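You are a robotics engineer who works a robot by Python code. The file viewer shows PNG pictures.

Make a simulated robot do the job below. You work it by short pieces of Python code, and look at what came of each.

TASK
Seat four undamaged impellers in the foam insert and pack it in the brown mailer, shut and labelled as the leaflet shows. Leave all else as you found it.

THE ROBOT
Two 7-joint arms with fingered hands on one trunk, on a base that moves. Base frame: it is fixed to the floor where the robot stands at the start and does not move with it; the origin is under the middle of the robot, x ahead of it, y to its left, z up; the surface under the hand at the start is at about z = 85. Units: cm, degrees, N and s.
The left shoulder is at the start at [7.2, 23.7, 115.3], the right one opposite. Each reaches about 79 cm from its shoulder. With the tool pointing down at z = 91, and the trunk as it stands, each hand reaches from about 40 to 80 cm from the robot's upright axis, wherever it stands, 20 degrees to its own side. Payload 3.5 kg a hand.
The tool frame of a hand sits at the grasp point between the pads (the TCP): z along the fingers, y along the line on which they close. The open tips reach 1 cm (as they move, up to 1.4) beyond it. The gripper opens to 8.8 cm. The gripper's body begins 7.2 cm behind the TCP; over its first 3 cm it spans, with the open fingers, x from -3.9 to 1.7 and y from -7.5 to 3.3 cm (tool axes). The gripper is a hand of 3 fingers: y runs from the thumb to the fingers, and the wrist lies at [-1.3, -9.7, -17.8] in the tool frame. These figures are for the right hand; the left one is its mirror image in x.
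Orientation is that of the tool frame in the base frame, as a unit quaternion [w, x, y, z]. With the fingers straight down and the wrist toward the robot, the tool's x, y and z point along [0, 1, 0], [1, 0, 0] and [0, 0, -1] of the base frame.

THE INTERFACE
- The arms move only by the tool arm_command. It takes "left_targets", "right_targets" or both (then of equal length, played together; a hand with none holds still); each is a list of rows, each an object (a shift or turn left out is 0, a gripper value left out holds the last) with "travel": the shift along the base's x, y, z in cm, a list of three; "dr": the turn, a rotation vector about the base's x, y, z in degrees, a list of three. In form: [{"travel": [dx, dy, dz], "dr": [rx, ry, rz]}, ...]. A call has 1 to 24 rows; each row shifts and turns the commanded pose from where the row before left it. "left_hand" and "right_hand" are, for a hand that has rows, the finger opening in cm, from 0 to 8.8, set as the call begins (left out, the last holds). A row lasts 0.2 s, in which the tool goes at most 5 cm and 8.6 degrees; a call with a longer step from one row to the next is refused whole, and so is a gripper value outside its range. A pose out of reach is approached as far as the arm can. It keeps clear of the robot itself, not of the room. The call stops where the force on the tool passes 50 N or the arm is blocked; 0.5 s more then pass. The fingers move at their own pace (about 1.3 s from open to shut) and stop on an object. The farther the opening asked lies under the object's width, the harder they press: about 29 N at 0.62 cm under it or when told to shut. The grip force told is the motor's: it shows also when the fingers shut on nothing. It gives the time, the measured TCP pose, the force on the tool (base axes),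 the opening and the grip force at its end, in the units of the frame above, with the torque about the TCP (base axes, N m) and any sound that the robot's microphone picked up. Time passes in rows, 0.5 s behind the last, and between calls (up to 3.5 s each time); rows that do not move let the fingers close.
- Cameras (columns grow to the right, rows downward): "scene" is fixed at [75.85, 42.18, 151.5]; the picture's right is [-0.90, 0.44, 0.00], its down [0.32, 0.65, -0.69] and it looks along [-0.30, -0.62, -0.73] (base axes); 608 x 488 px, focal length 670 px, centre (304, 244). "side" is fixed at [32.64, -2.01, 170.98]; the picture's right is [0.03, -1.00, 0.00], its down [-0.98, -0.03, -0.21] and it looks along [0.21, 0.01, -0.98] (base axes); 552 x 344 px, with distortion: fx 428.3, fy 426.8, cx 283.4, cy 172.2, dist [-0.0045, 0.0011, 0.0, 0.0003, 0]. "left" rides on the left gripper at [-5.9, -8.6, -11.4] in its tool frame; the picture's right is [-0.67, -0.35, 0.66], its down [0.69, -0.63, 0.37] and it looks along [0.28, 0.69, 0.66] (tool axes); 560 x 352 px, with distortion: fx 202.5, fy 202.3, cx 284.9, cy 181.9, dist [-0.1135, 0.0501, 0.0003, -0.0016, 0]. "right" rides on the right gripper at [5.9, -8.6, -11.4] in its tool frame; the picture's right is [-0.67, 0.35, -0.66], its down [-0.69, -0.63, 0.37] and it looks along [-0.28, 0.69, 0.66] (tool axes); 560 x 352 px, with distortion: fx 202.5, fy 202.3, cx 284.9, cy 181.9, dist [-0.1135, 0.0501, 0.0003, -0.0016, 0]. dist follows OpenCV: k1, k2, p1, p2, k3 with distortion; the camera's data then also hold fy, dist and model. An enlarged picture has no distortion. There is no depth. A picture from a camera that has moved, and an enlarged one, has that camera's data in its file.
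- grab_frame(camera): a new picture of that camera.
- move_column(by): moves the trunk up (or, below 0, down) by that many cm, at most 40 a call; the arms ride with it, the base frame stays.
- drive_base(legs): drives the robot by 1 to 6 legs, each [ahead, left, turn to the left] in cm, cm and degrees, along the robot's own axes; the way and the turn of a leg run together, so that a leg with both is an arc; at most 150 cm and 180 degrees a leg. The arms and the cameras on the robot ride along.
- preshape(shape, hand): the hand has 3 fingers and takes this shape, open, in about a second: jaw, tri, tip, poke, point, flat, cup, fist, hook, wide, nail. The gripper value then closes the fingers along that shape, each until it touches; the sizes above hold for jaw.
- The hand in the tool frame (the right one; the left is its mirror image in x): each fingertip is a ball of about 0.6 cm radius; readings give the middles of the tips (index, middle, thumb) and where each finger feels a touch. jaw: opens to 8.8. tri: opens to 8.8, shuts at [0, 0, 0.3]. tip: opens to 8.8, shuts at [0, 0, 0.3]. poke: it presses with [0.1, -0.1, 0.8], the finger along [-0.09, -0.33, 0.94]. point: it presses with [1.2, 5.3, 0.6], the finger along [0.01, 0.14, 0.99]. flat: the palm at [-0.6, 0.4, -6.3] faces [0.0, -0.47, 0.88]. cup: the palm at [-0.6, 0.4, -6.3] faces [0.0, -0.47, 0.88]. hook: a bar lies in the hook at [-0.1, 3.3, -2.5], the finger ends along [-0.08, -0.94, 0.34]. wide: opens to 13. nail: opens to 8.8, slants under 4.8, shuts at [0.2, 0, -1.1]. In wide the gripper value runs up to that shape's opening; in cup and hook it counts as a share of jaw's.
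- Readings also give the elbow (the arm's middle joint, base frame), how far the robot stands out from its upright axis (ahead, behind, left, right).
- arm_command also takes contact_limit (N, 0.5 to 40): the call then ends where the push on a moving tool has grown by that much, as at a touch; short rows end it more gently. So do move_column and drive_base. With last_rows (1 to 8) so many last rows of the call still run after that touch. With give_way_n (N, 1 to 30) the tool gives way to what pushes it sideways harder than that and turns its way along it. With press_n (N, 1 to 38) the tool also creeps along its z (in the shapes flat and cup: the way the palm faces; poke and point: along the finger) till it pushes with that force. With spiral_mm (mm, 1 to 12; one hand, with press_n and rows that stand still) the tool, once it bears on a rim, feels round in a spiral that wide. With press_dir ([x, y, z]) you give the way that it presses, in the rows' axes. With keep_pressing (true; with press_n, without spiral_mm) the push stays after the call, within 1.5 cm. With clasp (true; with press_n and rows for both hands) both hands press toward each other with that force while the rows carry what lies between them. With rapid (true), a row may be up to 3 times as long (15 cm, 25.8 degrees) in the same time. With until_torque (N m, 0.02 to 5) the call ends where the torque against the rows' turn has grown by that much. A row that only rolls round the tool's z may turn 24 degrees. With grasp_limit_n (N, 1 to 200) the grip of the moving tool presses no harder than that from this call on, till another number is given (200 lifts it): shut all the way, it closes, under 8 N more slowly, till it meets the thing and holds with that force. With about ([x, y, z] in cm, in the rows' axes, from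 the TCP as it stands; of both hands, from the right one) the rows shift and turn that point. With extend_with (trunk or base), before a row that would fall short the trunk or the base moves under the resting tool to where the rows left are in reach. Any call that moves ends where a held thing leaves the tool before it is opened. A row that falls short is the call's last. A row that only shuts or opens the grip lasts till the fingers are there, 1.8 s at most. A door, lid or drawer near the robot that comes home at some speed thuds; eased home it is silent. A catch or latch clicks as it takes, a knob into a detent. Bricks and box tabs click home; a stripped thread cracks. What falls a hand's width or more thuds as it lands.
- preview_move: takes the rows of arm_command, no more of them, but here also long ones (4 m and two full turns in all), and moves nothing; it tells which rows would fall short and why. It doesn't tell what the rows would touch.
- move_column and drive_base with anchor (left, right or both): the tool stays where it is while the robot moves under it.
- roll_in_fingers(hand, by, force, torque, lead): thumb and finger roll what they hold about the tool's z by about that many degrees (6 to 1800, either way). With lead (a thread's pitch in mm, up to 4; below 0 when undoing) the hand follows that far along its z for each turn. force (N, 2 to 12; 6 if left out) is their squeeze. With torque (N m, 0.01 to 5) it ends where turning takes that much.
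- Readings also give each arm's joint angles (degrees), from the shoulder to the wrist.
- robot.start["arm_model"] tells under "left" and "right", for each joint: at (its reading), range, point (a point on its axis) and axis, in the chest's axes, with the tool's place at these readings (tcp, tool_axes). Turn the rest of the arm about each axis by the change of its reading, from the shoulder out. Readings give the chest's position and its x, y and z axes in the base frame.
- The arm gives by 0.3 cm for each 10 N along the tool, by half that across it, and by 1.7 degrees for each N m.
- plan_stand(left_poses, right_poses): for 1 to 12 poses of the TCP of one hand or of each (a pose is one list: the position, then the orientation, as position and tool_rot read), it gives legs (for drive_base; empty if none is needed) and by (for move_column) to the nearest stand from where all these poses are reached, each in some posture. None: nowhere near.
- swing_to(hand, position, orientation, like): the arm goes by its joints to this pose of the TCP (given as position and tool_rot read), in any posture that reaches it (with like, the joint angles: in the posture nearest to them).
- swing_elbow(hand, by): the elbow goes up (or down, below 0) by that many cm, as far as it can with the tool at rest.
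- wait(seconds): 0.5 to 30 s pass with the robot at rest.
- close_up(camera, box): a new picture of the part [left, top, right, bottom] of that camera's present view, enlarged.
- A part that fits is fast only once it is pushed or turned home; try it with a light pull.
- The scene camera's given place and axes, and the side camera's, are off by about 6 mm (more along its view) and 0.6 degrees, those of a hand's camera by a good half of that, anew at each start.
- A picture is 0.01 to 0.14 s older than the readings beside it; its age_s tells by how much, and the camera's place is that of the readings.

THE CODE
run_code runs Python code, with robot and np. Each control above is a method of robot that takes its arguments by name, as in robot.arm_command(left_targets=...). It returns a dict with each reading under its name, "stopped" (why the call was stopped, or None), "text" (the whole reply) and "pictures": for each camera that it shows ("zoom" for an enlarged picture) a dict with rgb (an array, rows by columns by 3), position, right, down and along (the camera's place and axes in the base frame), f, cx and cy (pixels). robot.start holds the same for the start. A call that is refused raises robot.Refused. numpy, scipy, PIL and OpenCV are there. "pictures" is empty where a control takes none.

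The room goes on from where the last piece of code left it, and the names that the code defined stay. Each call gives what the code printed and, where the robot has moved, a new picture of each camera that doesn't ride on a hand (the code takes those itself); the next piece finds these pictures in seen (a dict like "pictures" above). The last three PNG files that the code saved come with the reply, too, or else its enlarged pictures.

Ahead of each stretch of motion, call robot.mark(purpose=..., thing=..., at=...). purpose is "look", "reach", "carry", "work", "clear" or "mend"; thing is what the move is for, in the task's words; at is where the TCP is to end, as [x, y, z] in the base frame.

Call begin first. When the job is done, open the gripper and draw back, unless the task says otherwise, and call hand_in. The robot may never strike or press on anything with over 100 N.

Request:
begin()

```text
The code runs in /workdir/runs/start0.
time: 0.0
left_position: [44.59, 17.62, 101.93]
left_tool_rot: [0.0, 0.706, 0.708, -0.001]
left_wrist_force: [0.0, 0.4, -0.3]
left_ft_torque: [0.01, -0.02, 0.0]
left_opening: 8.77
left_grip_force: 0.1
left_shape: jaw
left_fingertips: [[-0.55, 4.93, 0.18], [0.94, 4.94, 0.29], [-0.04, -4.96, 0.07]]
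left_joint angles: [68.1, 66.6, -42.9, 134.4, 98.0, -117.0, 114.4]
left_elbow: [27.41, 46.42, 113.01]
right_position: [46.19, -19.91, 106.54]
right_tool_rot: [0.0, 0.707, 0.707, -0.001]
right_wrist_force: [0.0, -0.4, -0.1]
right_ft_torque: [0.01, -0.01, -0.01]
right_opening: 8.72
right_grip_force: 0.1
right_shape: jaw
right_fingertips: [[0.53, 4.94, 0.23], [-0.84, 4.98, 0.28], [0.01, -4.97, 0.04]]
right_joint angles: [84.2, 77.5, -54.2, 129.7, -141.6, 102.7, -139.4]
right_elbow: [25.6, -47.46, 120.51]
trunk travel left (down, up): [-22.5, 23.0]
robot x, y, heading: [-0.21, -0.07, 0.0]
stands out: [52.6, 23.0, 52.9, 53.6]
chest position: [1.53, 0.01, 114.84]
chest axes: [[0.9898, 0.0, -0.1427], [0.0, 1.0, 0.0001], [0.1427, -0.0001, 0.9898]]
at 0 s; pictures: scene, side
```

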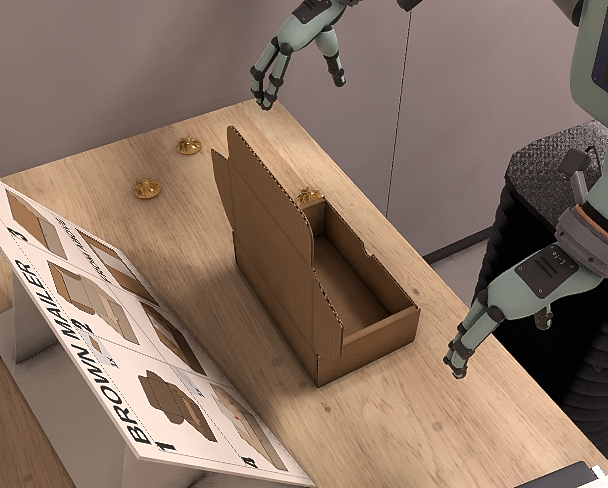

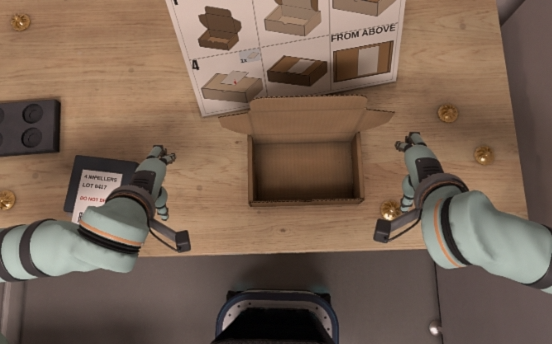

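```python
from PIL import Image
import numpy as np, json
print(robot.start.keys())
for k,v in robot.start['pictures'].items():
    print(k,{a:b for a,b in v.items() if a!='rgb'}, v['rgb'].shape)
def save(p,name,scale=1):
    im=Image.fromarray(np.array(p['rgb'] if isinstance(p,dict) else p).astype(np.uint8))
    if scale!=1: im=im.resize((int(im.width*scale),int(im.height*scale)),Image.LANCZOS)
    im.save(name)
z=robot.close_up(camera='side',box=[160,0,410,120]); 
print(z['text']); print({a:b for a,b in z['pictures']['zoom'].items() if a!='rgb'}, z['pictures']['zoom']['rgb'].shape)
save(z['pictures']['zoom'],'a.png')
l=robot.grab_frame(camera='left'); save(l['pictures']['left'],'l.png',2)
r=robot.grab_frame(camera='right'); save(r['pictures']['right'],'r.png',2)
```

```text
dict_keys(['stopped', 'text', 'time', 'left_position', 'left_tool_rot', 'left_wrist_force', 'left_ft_torque', 'left_opening', 'left_grip_force', 'left_shape', 'left_fingertips', 'left_joint angles', 'left_elbow', 'right_position', 'right_tool_rot', 'right_wrist_force', 'right_ft_torque', 'right_opening', 'right_grip_force', 'right_shape', 'right_fingertips', 'right_joint angles', 'right_elbow', 'trunk travel left (down, up)', 'robot x, y, heading', 'stands out', 'chest position', 'chest axes', 'pictures', 'arm_model'])
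scene {'position': array([ 75.85,  42.18, 151.5 ]), 'right': array([-0.8997,  0.4364,  0.    ]), 'down': array([ 0.3174,  0.6544, -0.6863]), 'along': array([-0.2995, -0.6175, -0.7273]), 'f': 670.4, 'cx': 304.0, 'cy': 244.0, 'age_s': 0.036} (488, 608, 3)
right {'position': array([ 37.69, -14.02, 118.14]), 'right': array([ 0.3503, -0.6696,  0.6548]), 'down': array([-0.6293, -0.6861, -0.365 ]), 'along': array([ 0.6937, -0.2843, -0.6618]), 'f': 202.5, 'cx': 284.9, 'cy': 181.9, 'fy': 202.3, 'dist': array([-0.1135,  0.0501,  0.0003, -0.0016,  0.    ]), 'model': 'radial', 'age_s': 0.019} (352, 560, 3)
left {'position': array([ 35.87,  12.  , 113.39]), 'right': array([-0.3492, -0.6693, -0.6558]), 'down': array([-0.6299,  0.6858, -0.3645]), 'along': array([ 0.6938,  0.2858, -0.6611]), 'f': 202.5, 'cx': 284.9, 'cy': 181.9, 'fy': 202.3, 'dist': array([-0.1135,  0.0501,  0.0003, -0.0016,  0.    ]), 'model': 'radial', 'age_s': 0.026} (352, 560, 3)
side {'position': array([ 32.64,  -2.01, 170.98]), 'right': array([ 0.0274, -0.9996,  0.    ]), 'down': array([-0.9772, -0.0268, -0.2105]), 'along': array([ 0.2104,  0.0058, -0.9776]), 'f': 428.3, 'cx': 283.4, 'cy': 172.2, 'fy': 426.8, 'dist': array([-0.0045,  0.0011,  0.    ,  0.0003,  0.    ]), 'model': 'radial', 'age_s': 0.028} (344, 552, 3)
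2.21 times; it has an f, cx and cy of its own
{'position': array([ 32.64,  -2.01, 170.98]), 'right': array([ 0.0274, -0.9996,  0.    ]), 'down': array([-0.9772, -0.0268, -0.2105]), 'along': array([ 0.2104,  0.0058, -0.9776]), 'f': 944.5, 'cx': 272.5, 'cy': 394.3, 'age_s': 0.028} (347, 552, 3)
at 0 s; pictures: a.png, l.png, r.png
```

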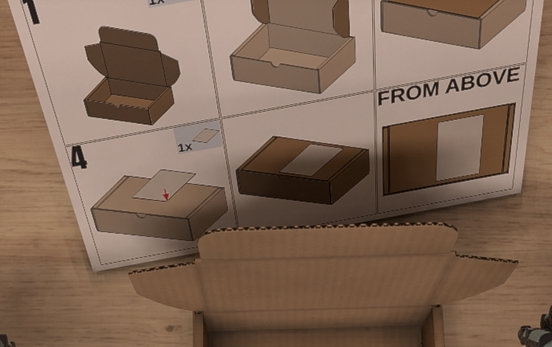

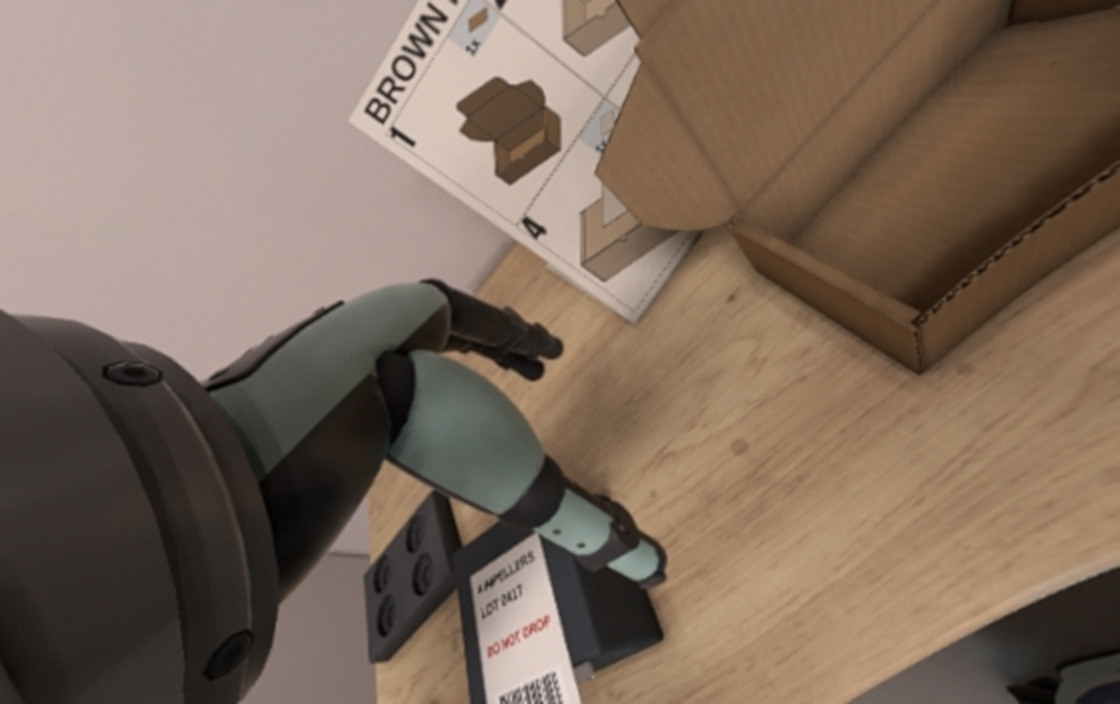

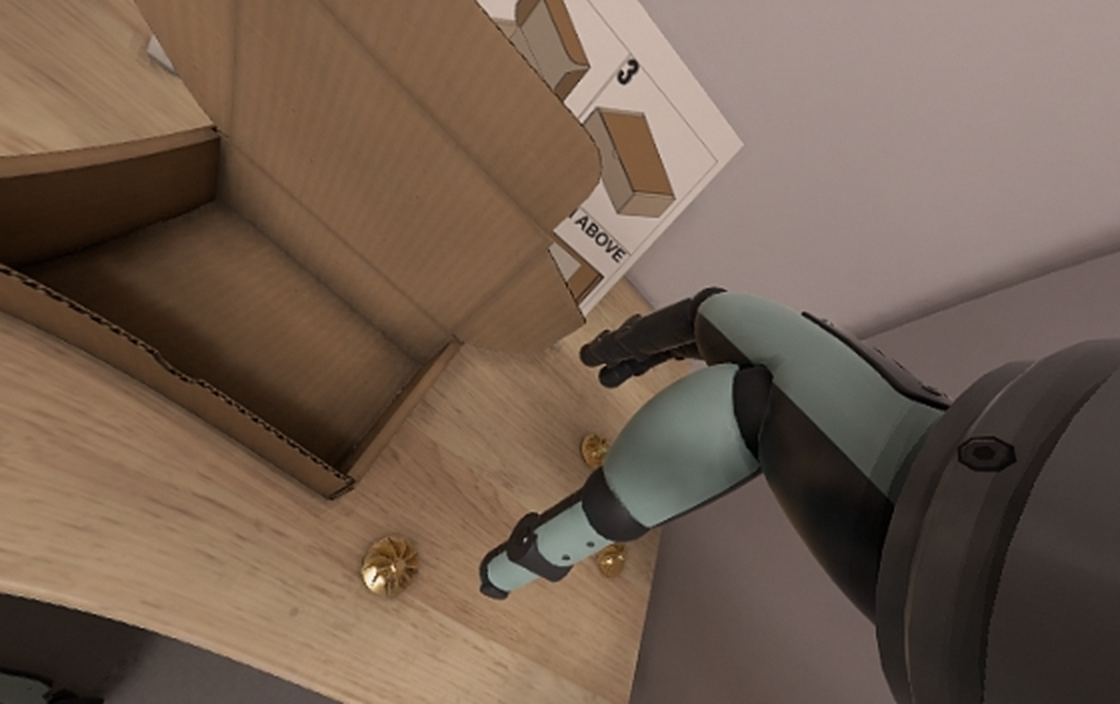

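```python
import cv2
def zoom(cam,box):
    return robot.close_up(camera=cam,box=[int(b) for b in box])['pictures']['zoom']
def ray(p,u,v):
    if 'dist' in p and p['dist'] is not None:
        K=np.array([[p['f'],0,p['cx']],[0,p.get('fy',p['f']),p['cy']],[0,0,1.]])
        xy=cv2.undistortPointsIter(np.array([[[u,v]]],float),K,np.array(p['dist'],float),None,None,(cv2.TERM_CRITERIA_COUNT|cv2.TERM_CRITERIA_EPS,100,1e-9))[0,0]
    else:
        xy=[(u-p['cx'])/p['f'],(v-p['cy'])/p.get('fy',p['f'])]
    d=np.array(p['right'])*xy[0]+np.array(p['down'])*xy[1]+np.array(p['along'])
    return np.array(p['position'],float),d/np.linalg.norm(d)
def onz(p,u,v,z):
    o,d=ray(p,u,v); return o+d*(z-o[2])/d[2]
def proj(p,P):
    P=np.atleast_2d(np.array(P,float))-p['position']
    X=P@np.array(p['right']);Y=P@np.array(p['down']);Z=P@np.array(p['along'])
    x=X/Z;y=Y/Z
    if 'dist' in p and p['dist'] is not None:
        k1,k2,p1,p2,k3=p['dist']; r2=x*x+y*y; rr=1+k1*r2+k2*r2*r2+k3*r2**3
        x,y=x*rr+2*p1*x*y+p2*(r2+2*x*x), y*rr+p1*(r2+2*y*y)+2*p2*x*y
    return np.stack([x*p['f']+p['cx'],y*p.get('fy',p['f'])+p['cy']],1)
def tri(*obs):
    A=np.zeros((3,3));b=np.zeros(3);R=[]
    for p,u,v in obs:
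        o,d=ray(p,u,v);M=np.eye(3)-np.outer(d,d);A+=M;b+=M@o;R.append((o,M))
    X=np.linalg.solve(A,b)
    return X,[round(float(np.linalg.norm(M@(X-o))),2) for o,M in R]
S0=robot.start['pictures']
z1=zoom('scene',[0,170,330,488]); save(z1,'a.png',2)
print(z1['rgb'].shape)
```

```text
(488, 608, 3)
at 0 s; pictures: a.png
```

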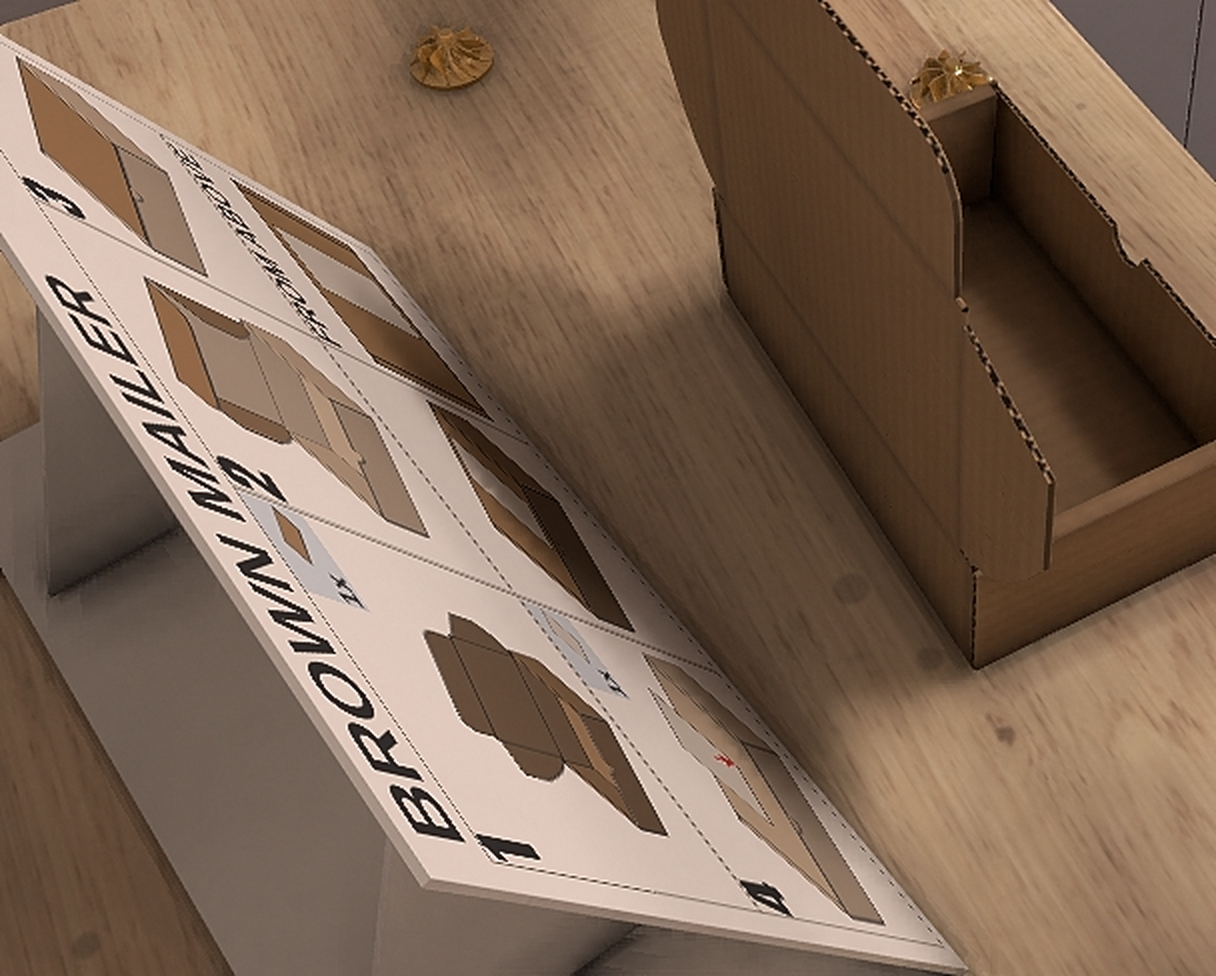

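```python
sc=S0['scene']; sd=S0['side']
# leaflet corners: bottom-left & bottom-right via scene + side
BL,e=tri((sc,313,485),(sd,203,116)); print(BL,e)
BR,e=tri((sc,159,302),(sd,397,84)); print(BR,e)
TL,e=tri((sc,138,455),(S0['left'],175,60)); print(TL,e)
TR,e=tri((sc,-4,181),(S0['right'],372,72)); print(TR,e)
def rect(pics,O,U,V,W,H,res):
    us,vs=np.meshgrid(np.arange(int(W*res))/res,np.arange(int(H*res))/res)
    P=O+us[...,None]*U+vs[...,None]*V
    out=np.zeros(P.shape,np.uint8)
    for p in pics:
        uv=proj(p,P.reshape(-1,3)).reshape(P.shape[0],P.shape[1],2).astype(np.float32)
        rgb=np.array(p['rgb']).astype(np.uint8)
        im=cv2.remap(rgb,uv[...,0],uv[...,1],cv2.INTER_CUBIC)
        m=(uv[...,0]>1)&(uv[...,0]<rgb.shape[1]-2)&(uv[...,1]>1)&(uv[...,1]<rgb.shape[0]-2)
        out[m]=im[m]
    return out
pics=[sc]
for y in range(170,480,70):
    for x in range(0,300,85):
        pics.append(zoom('scene',[x,y,x+101,min(y+81,488)]))
U=(BR-BL);W=np.linalg.norm(U);U/=W
V=BL-TL;V-=U*(V@U);H=np.linalg.norm(V);V/=H
print(W,H,U,V)
im=rect(pics,TL-U-V,U,V,W+2,H+2,30); save(im,'a.png')
```

```text
[62.61840391 16.12591774 84.83461051] [0.4, 0.4]
[ 71.13207179 -24.24935706  77.04820804] [4.41, 4.41]
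[ 76.90700509  19.70473245 111.52052181] [0.4, 0.4]
[ 81.52110662 -19.0305837  109.69495726] [3.45, 3.45]
41.9913493385884 29.98238038747786 [ 0.20274814 -0.96151411 -0.18542873] [-0.51370774  0.05677443 -0.85608471]
at 0 s; pictures: a.png
```

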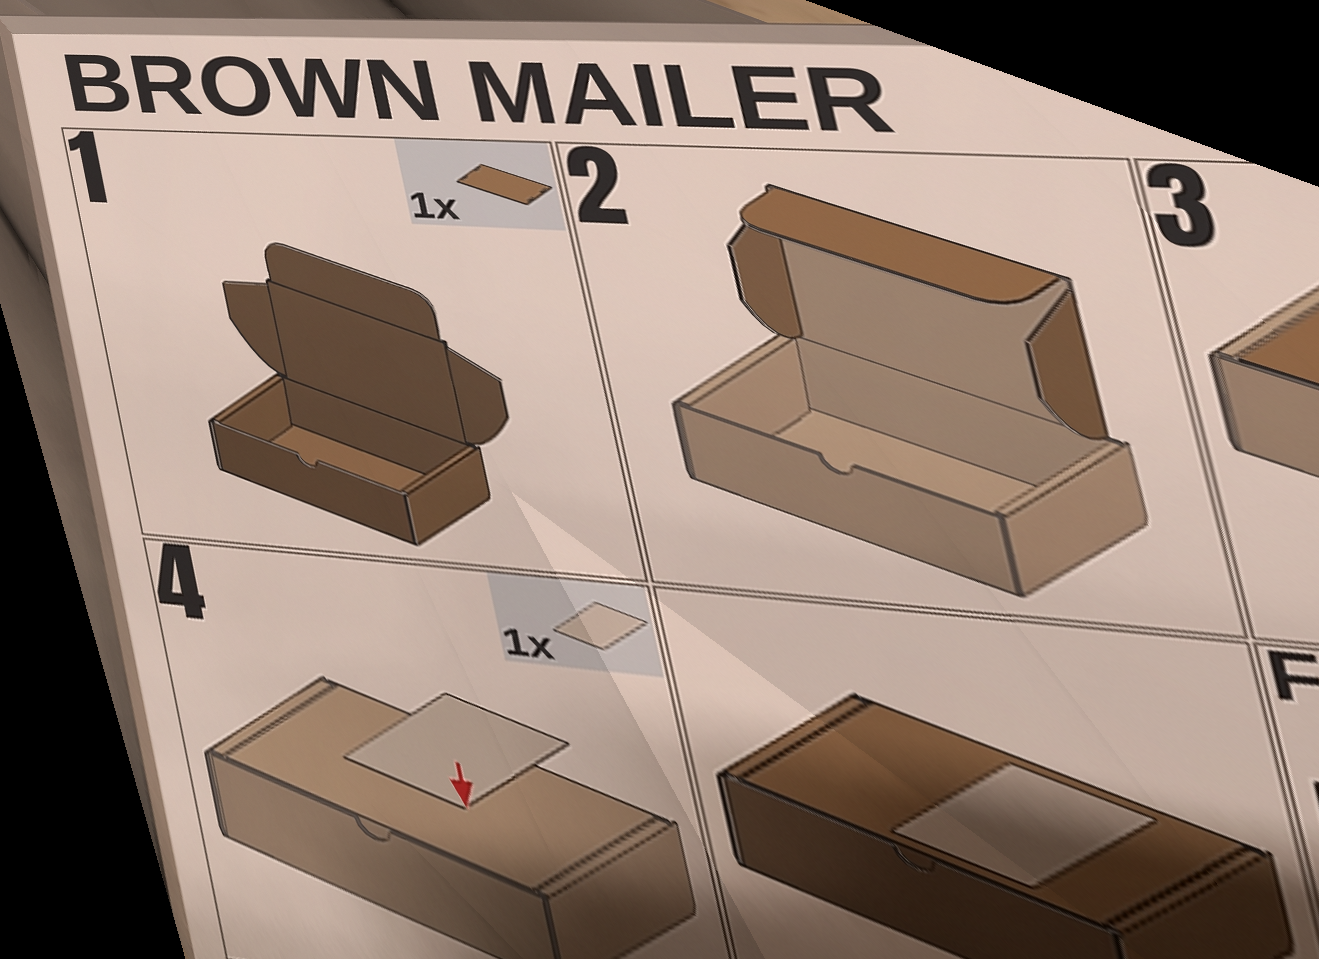

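```python
BR=onz(sd,397,84,85); BL=onz(sd,203,116,85); print(BL,BR, onz(sc,313,485,85))
U=(BR-BL);W=np.linalg.norm(U);U/=W
V=BL-TL;V-=U*(V@U);H=np.linalg.norm(V);V/=H
print(W,H,U,V)
im=rect(pics,TL-U-V,U,V,W+2,H+2,30); save(im,'a.png')
ims=[]
def montage(ims,name,cols=3,w=500):
    ims=[Image.fromarray(np.array(i['rgb'] if isinstance(i,dict) else i).astype(np.uint8)) for i in ims]
    ims=[i.resize((w,int(i.height*w/i.width)),Image.LANCZOS) for i in ims]
    h=max(i.height for i in ims); rows=(len(ims)+cols-1)//cols
    M=Image.new('RGB',(w*cols,h*rows))
    for k,i in enumerate(ims): M.paste(i,((k%cols)*w,(k//cols)*h))
    M.save(name)
def zc(cam,u,v,hw,hh=None):
    W,H={'side':(552,344),'scene':(608,488),'left':(560,352),'right':(560,352)}[cam]
    if hh is None: hh=hw*H/W
    l=min(max(u-hw,0),W-2*hw);t=min(max(v-hh,0),H-2*hh)
    return zoom(cam,[l,t,l+2*hw,t+2*hh])
imps=[zc('side',*uv,30) for uv in [(21,22),(6,200),(447,113),(484,155),(390,209)]]
montage(imps,'b.png')
montage([zc('scene',*uv,30) for uv in [(147,188),(189,146),(308,196)]]+[zc('right',*uv,30) for uv in [(195,283),(298,225),(305,279)]],'c.png')
```

```text
[62.87049051 15.82689453 85.        ] [ 71.27035132 -25.37561429  85.        ] [62.36743456 16.48211439 85.        ]
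42.050022531327485 30.239178240308124 [ 1.99758771e-01 -9.79845107e-01 -6.75902359e-16] [-0.47076104 -0.09597297 -0.87702522]
at 0 s; pictures: a.png, b.png, c.png
```

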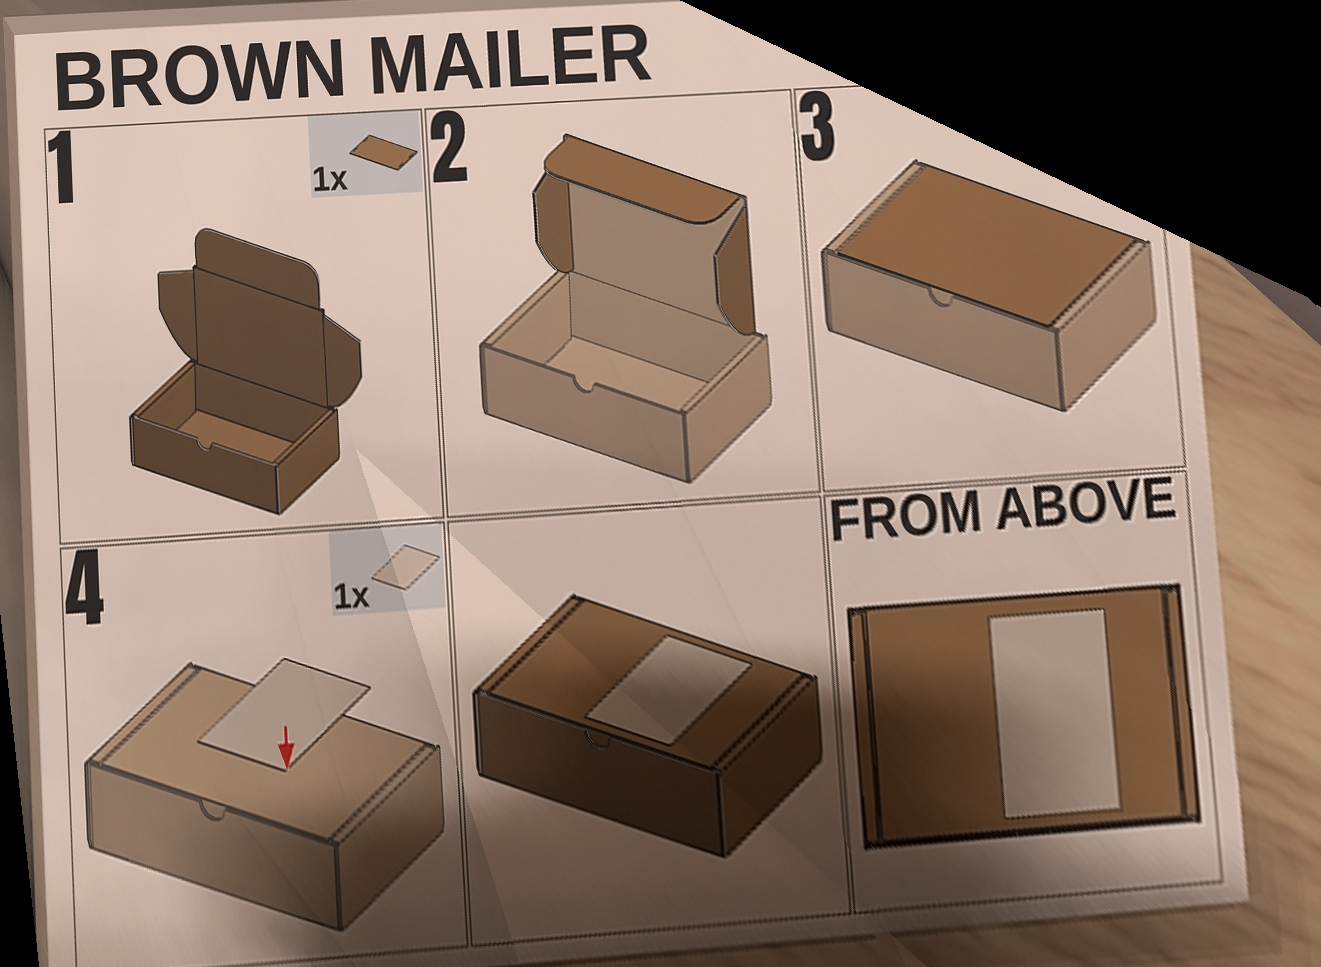

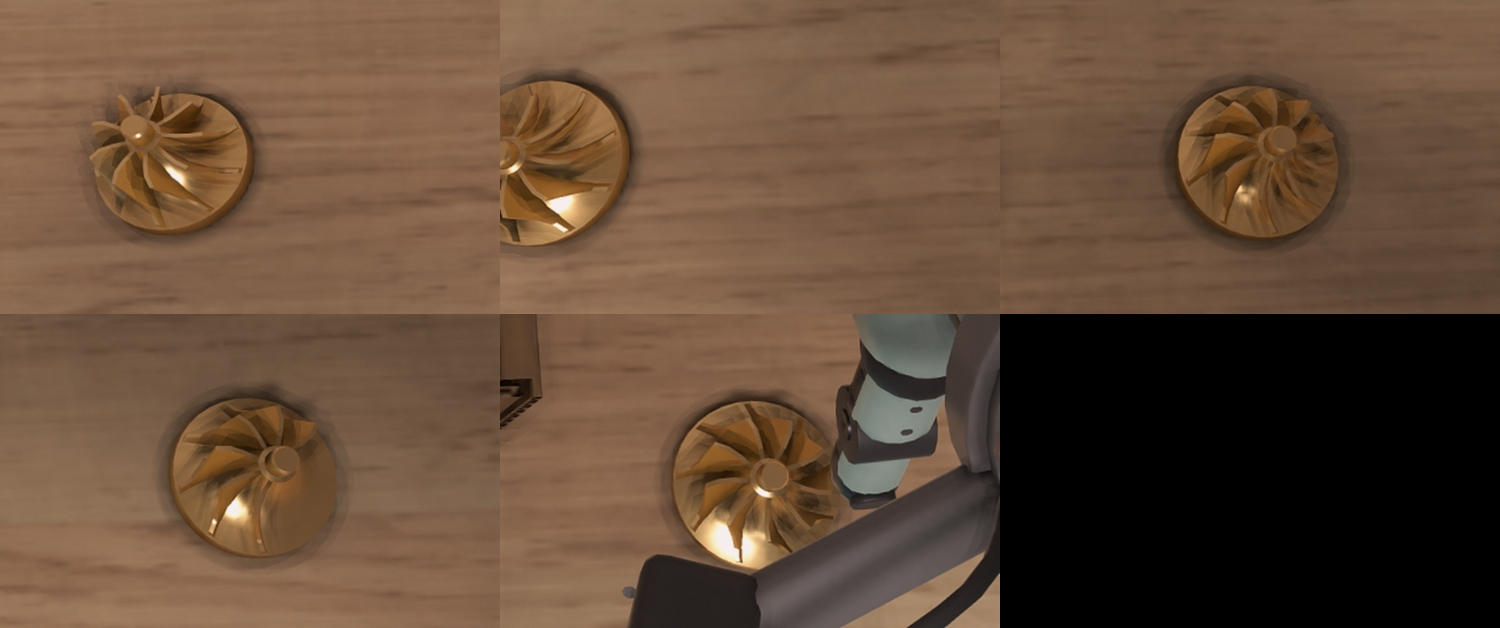

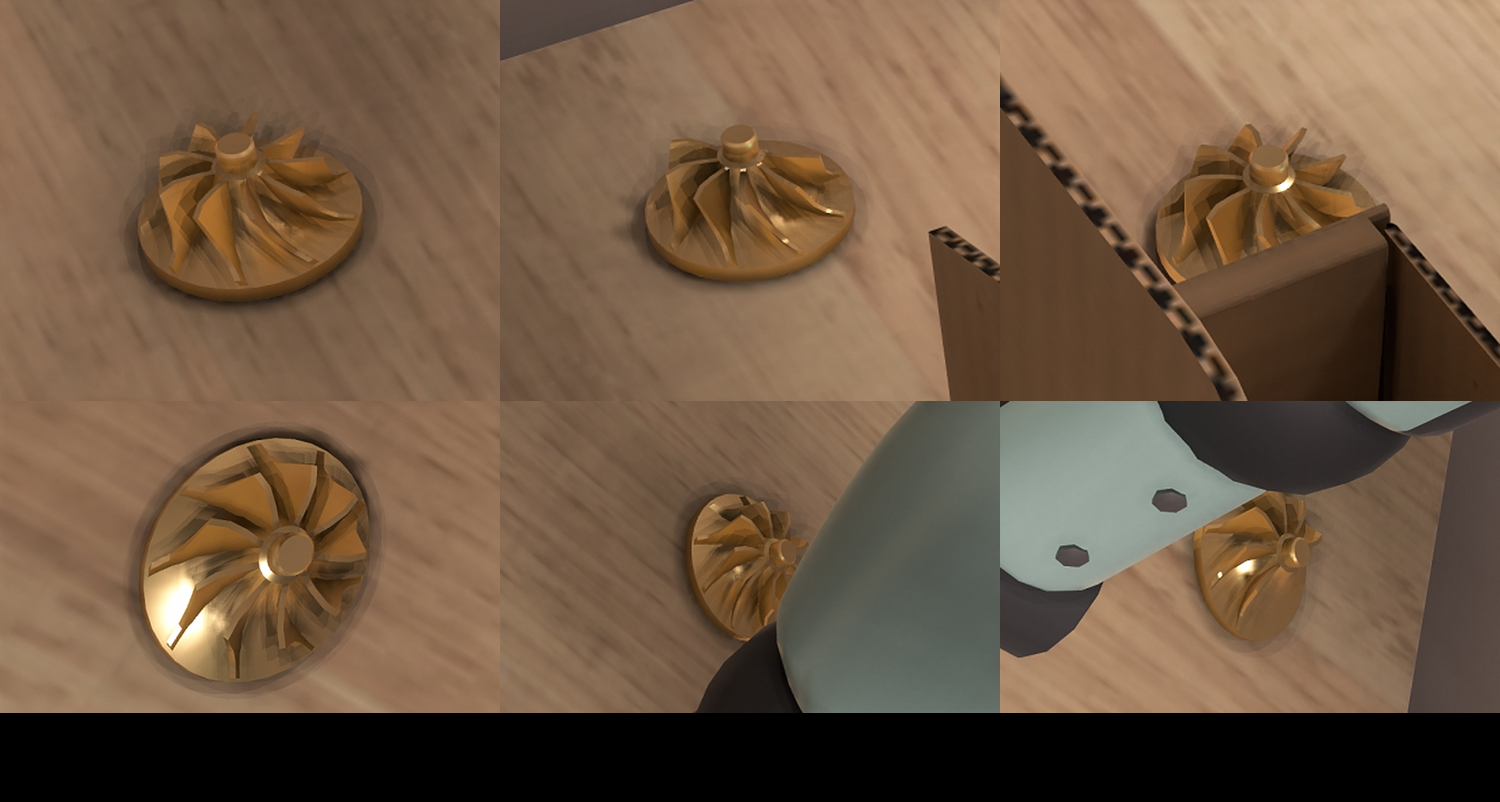

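```python
zf=zoom('side',[0,85,180,235]); save(zf,'a.png',2)
zb=zoom('side',[205,85,405,215]); save(zb,'b.png',2)
zl=zoom('left',[160,210,360,352]); save(zl,'c.png',2)
for n,uv in dict(A=(21,22),B=(6,200),C=(447,113),D=(484,155),E=(390,209)).items(): print(n,onz(sd,*uv,85.3))
```

```text
A [83.69414954 57.67330682 85.3       ]
B [43.77437085 54.42455395 85.3       ]
C [ 64.84535743 -35.65714769  85.3       ]
D [ 55.86085022 -42.81501219  85.3       ]
E [ 44.07971383 -23.11875256  85.3       ]
at 0 s; pictures: a.png, b.png, c.png
```

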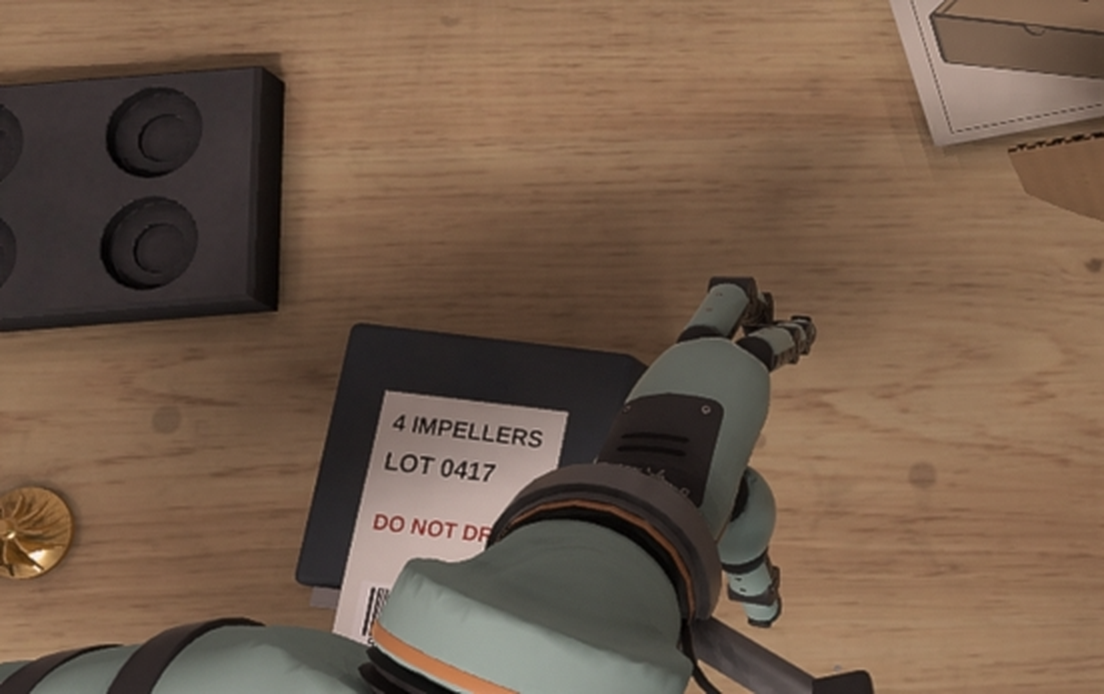

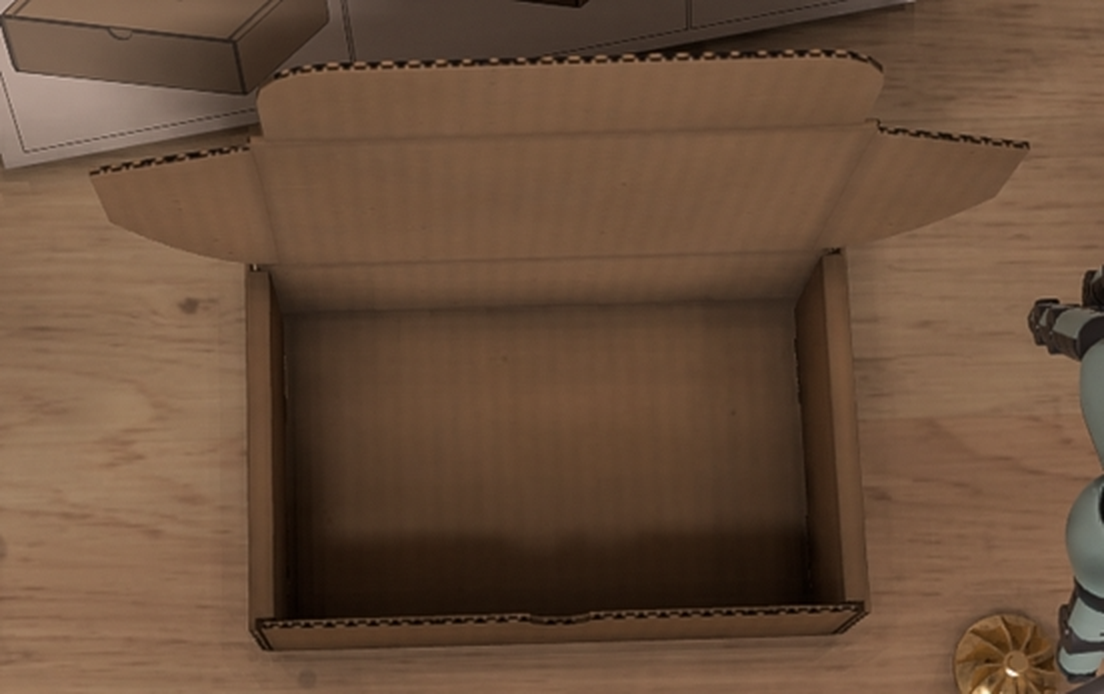

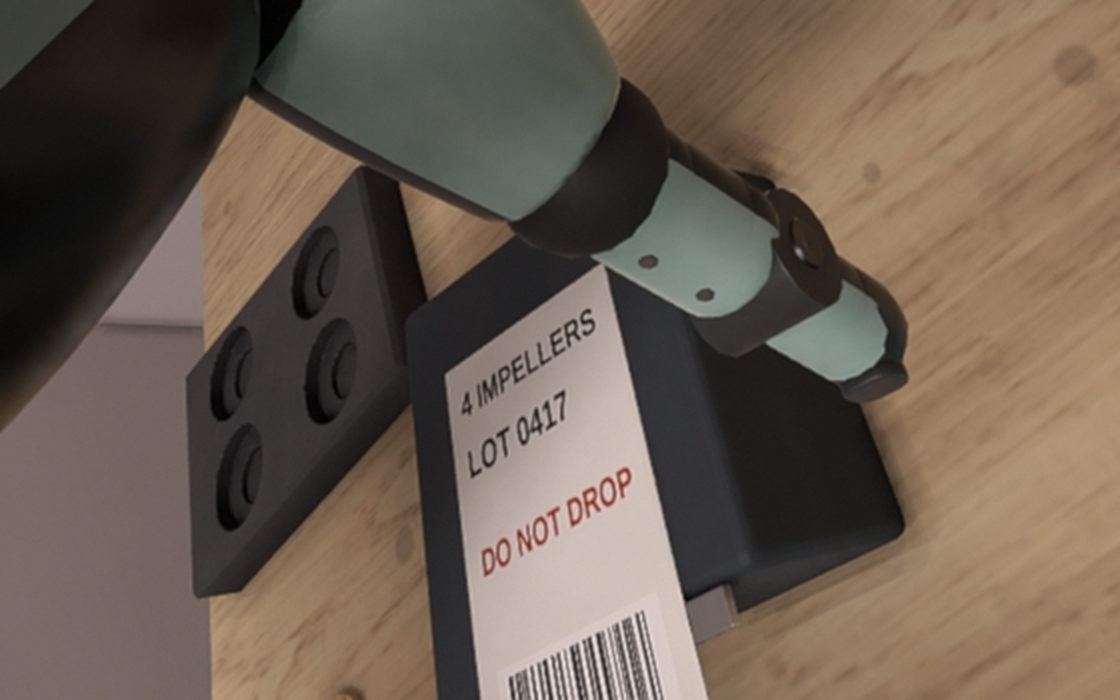

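```python
zp=zoom('side',[0,92,72,160]); save(zp,'a.png',2)
zq=zoom('left',[180,238,260,334]); save(zq,'b.png',2)
print(zp['f'],zq['f'])
def t2(*obs): return tri(*[(p,u/2,v/2) for p,u,v in obs])
np.set_printoptions(precision=2,suppress=True)
print('foam far-right top',t2((zf,262,67),(zl,362,167)))
print('foam near-right top',t2((zf,247,308),(zl,408,364)))
print('pocket far-right',t2((zf,154,132),(zl,315,272)))
print('pocket near-right',t2((zf,149,243),(zl,331,370)))
print('label far-left',t2((zf,385,391),(zl,446,375)))
print('label far-right',t2((zf,568,411),(zl,603,266)))
print('stand far-left',t2((zf,354,325),(zl,408,318)))
```

```text
2170.5 673.7
foam far-right top (array([64.62, 46.19, 87.52]), [0.23, 0.23])
foam near-right top (array([53.64, 44.99, 87.63]), [0.11, 0.11])
pocket far-right (array([61.27, 50.25, 87.97]), [0.18, 0.18])
pocket near-right (array([56.15, 49.65, 87.99]), [0.16, 0.16])
label far-left (array([48.69, 35.89, 93.27]), [0.17, 0.17])
label far-right (array([48.02, 28.52, 93.24]), [0.28, 0.28])
stand far-left (array([51.5 , 37.63, 92.99]), [0.13, 0.13])
at 0 s; pictures: a.png, b.png
```

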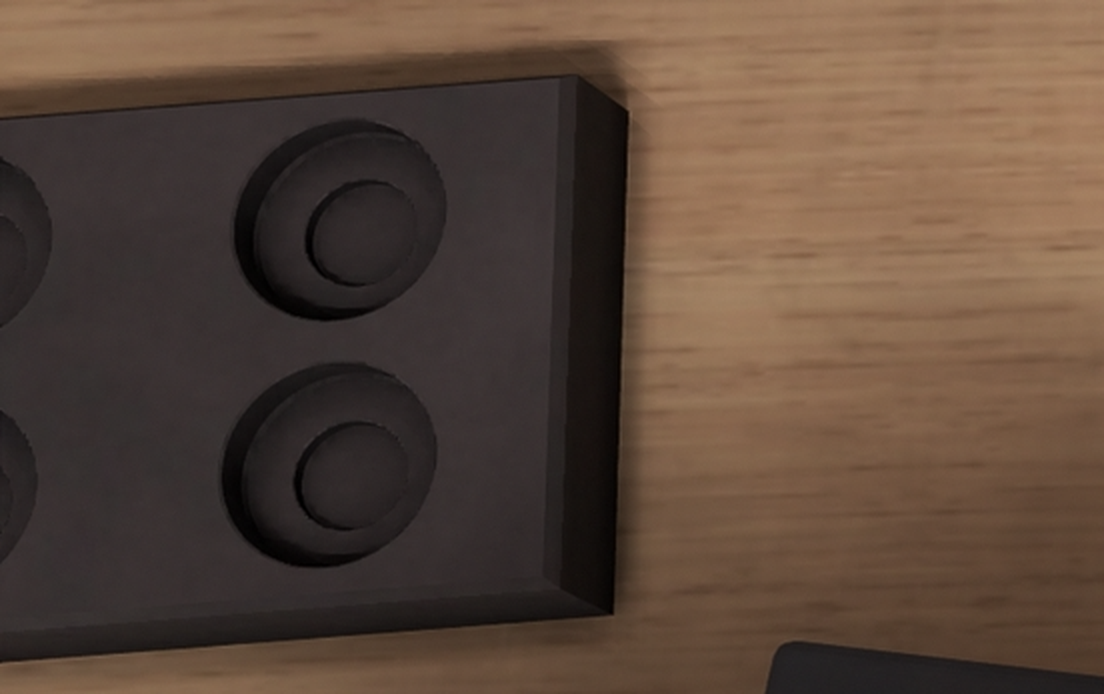

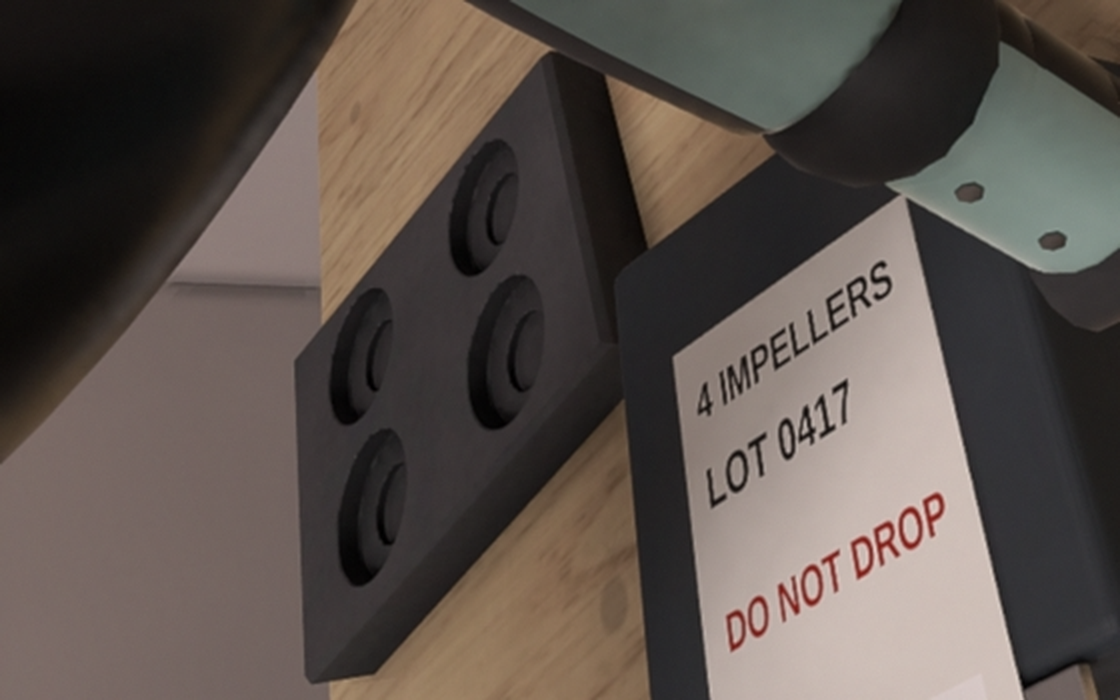

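```python
zs1=zoom('scene',[195,110,435,400]); save(zs1,'a.png',2)
zr1=zoom('right',[0,0,320,270]); save(zr1,'b.png',2)
zl1=zoom('left',[280,0,560,200]); save(zl1,'c.png',2)
```

```text
at 0 s; pictures: a.png, b.png, c.png
```

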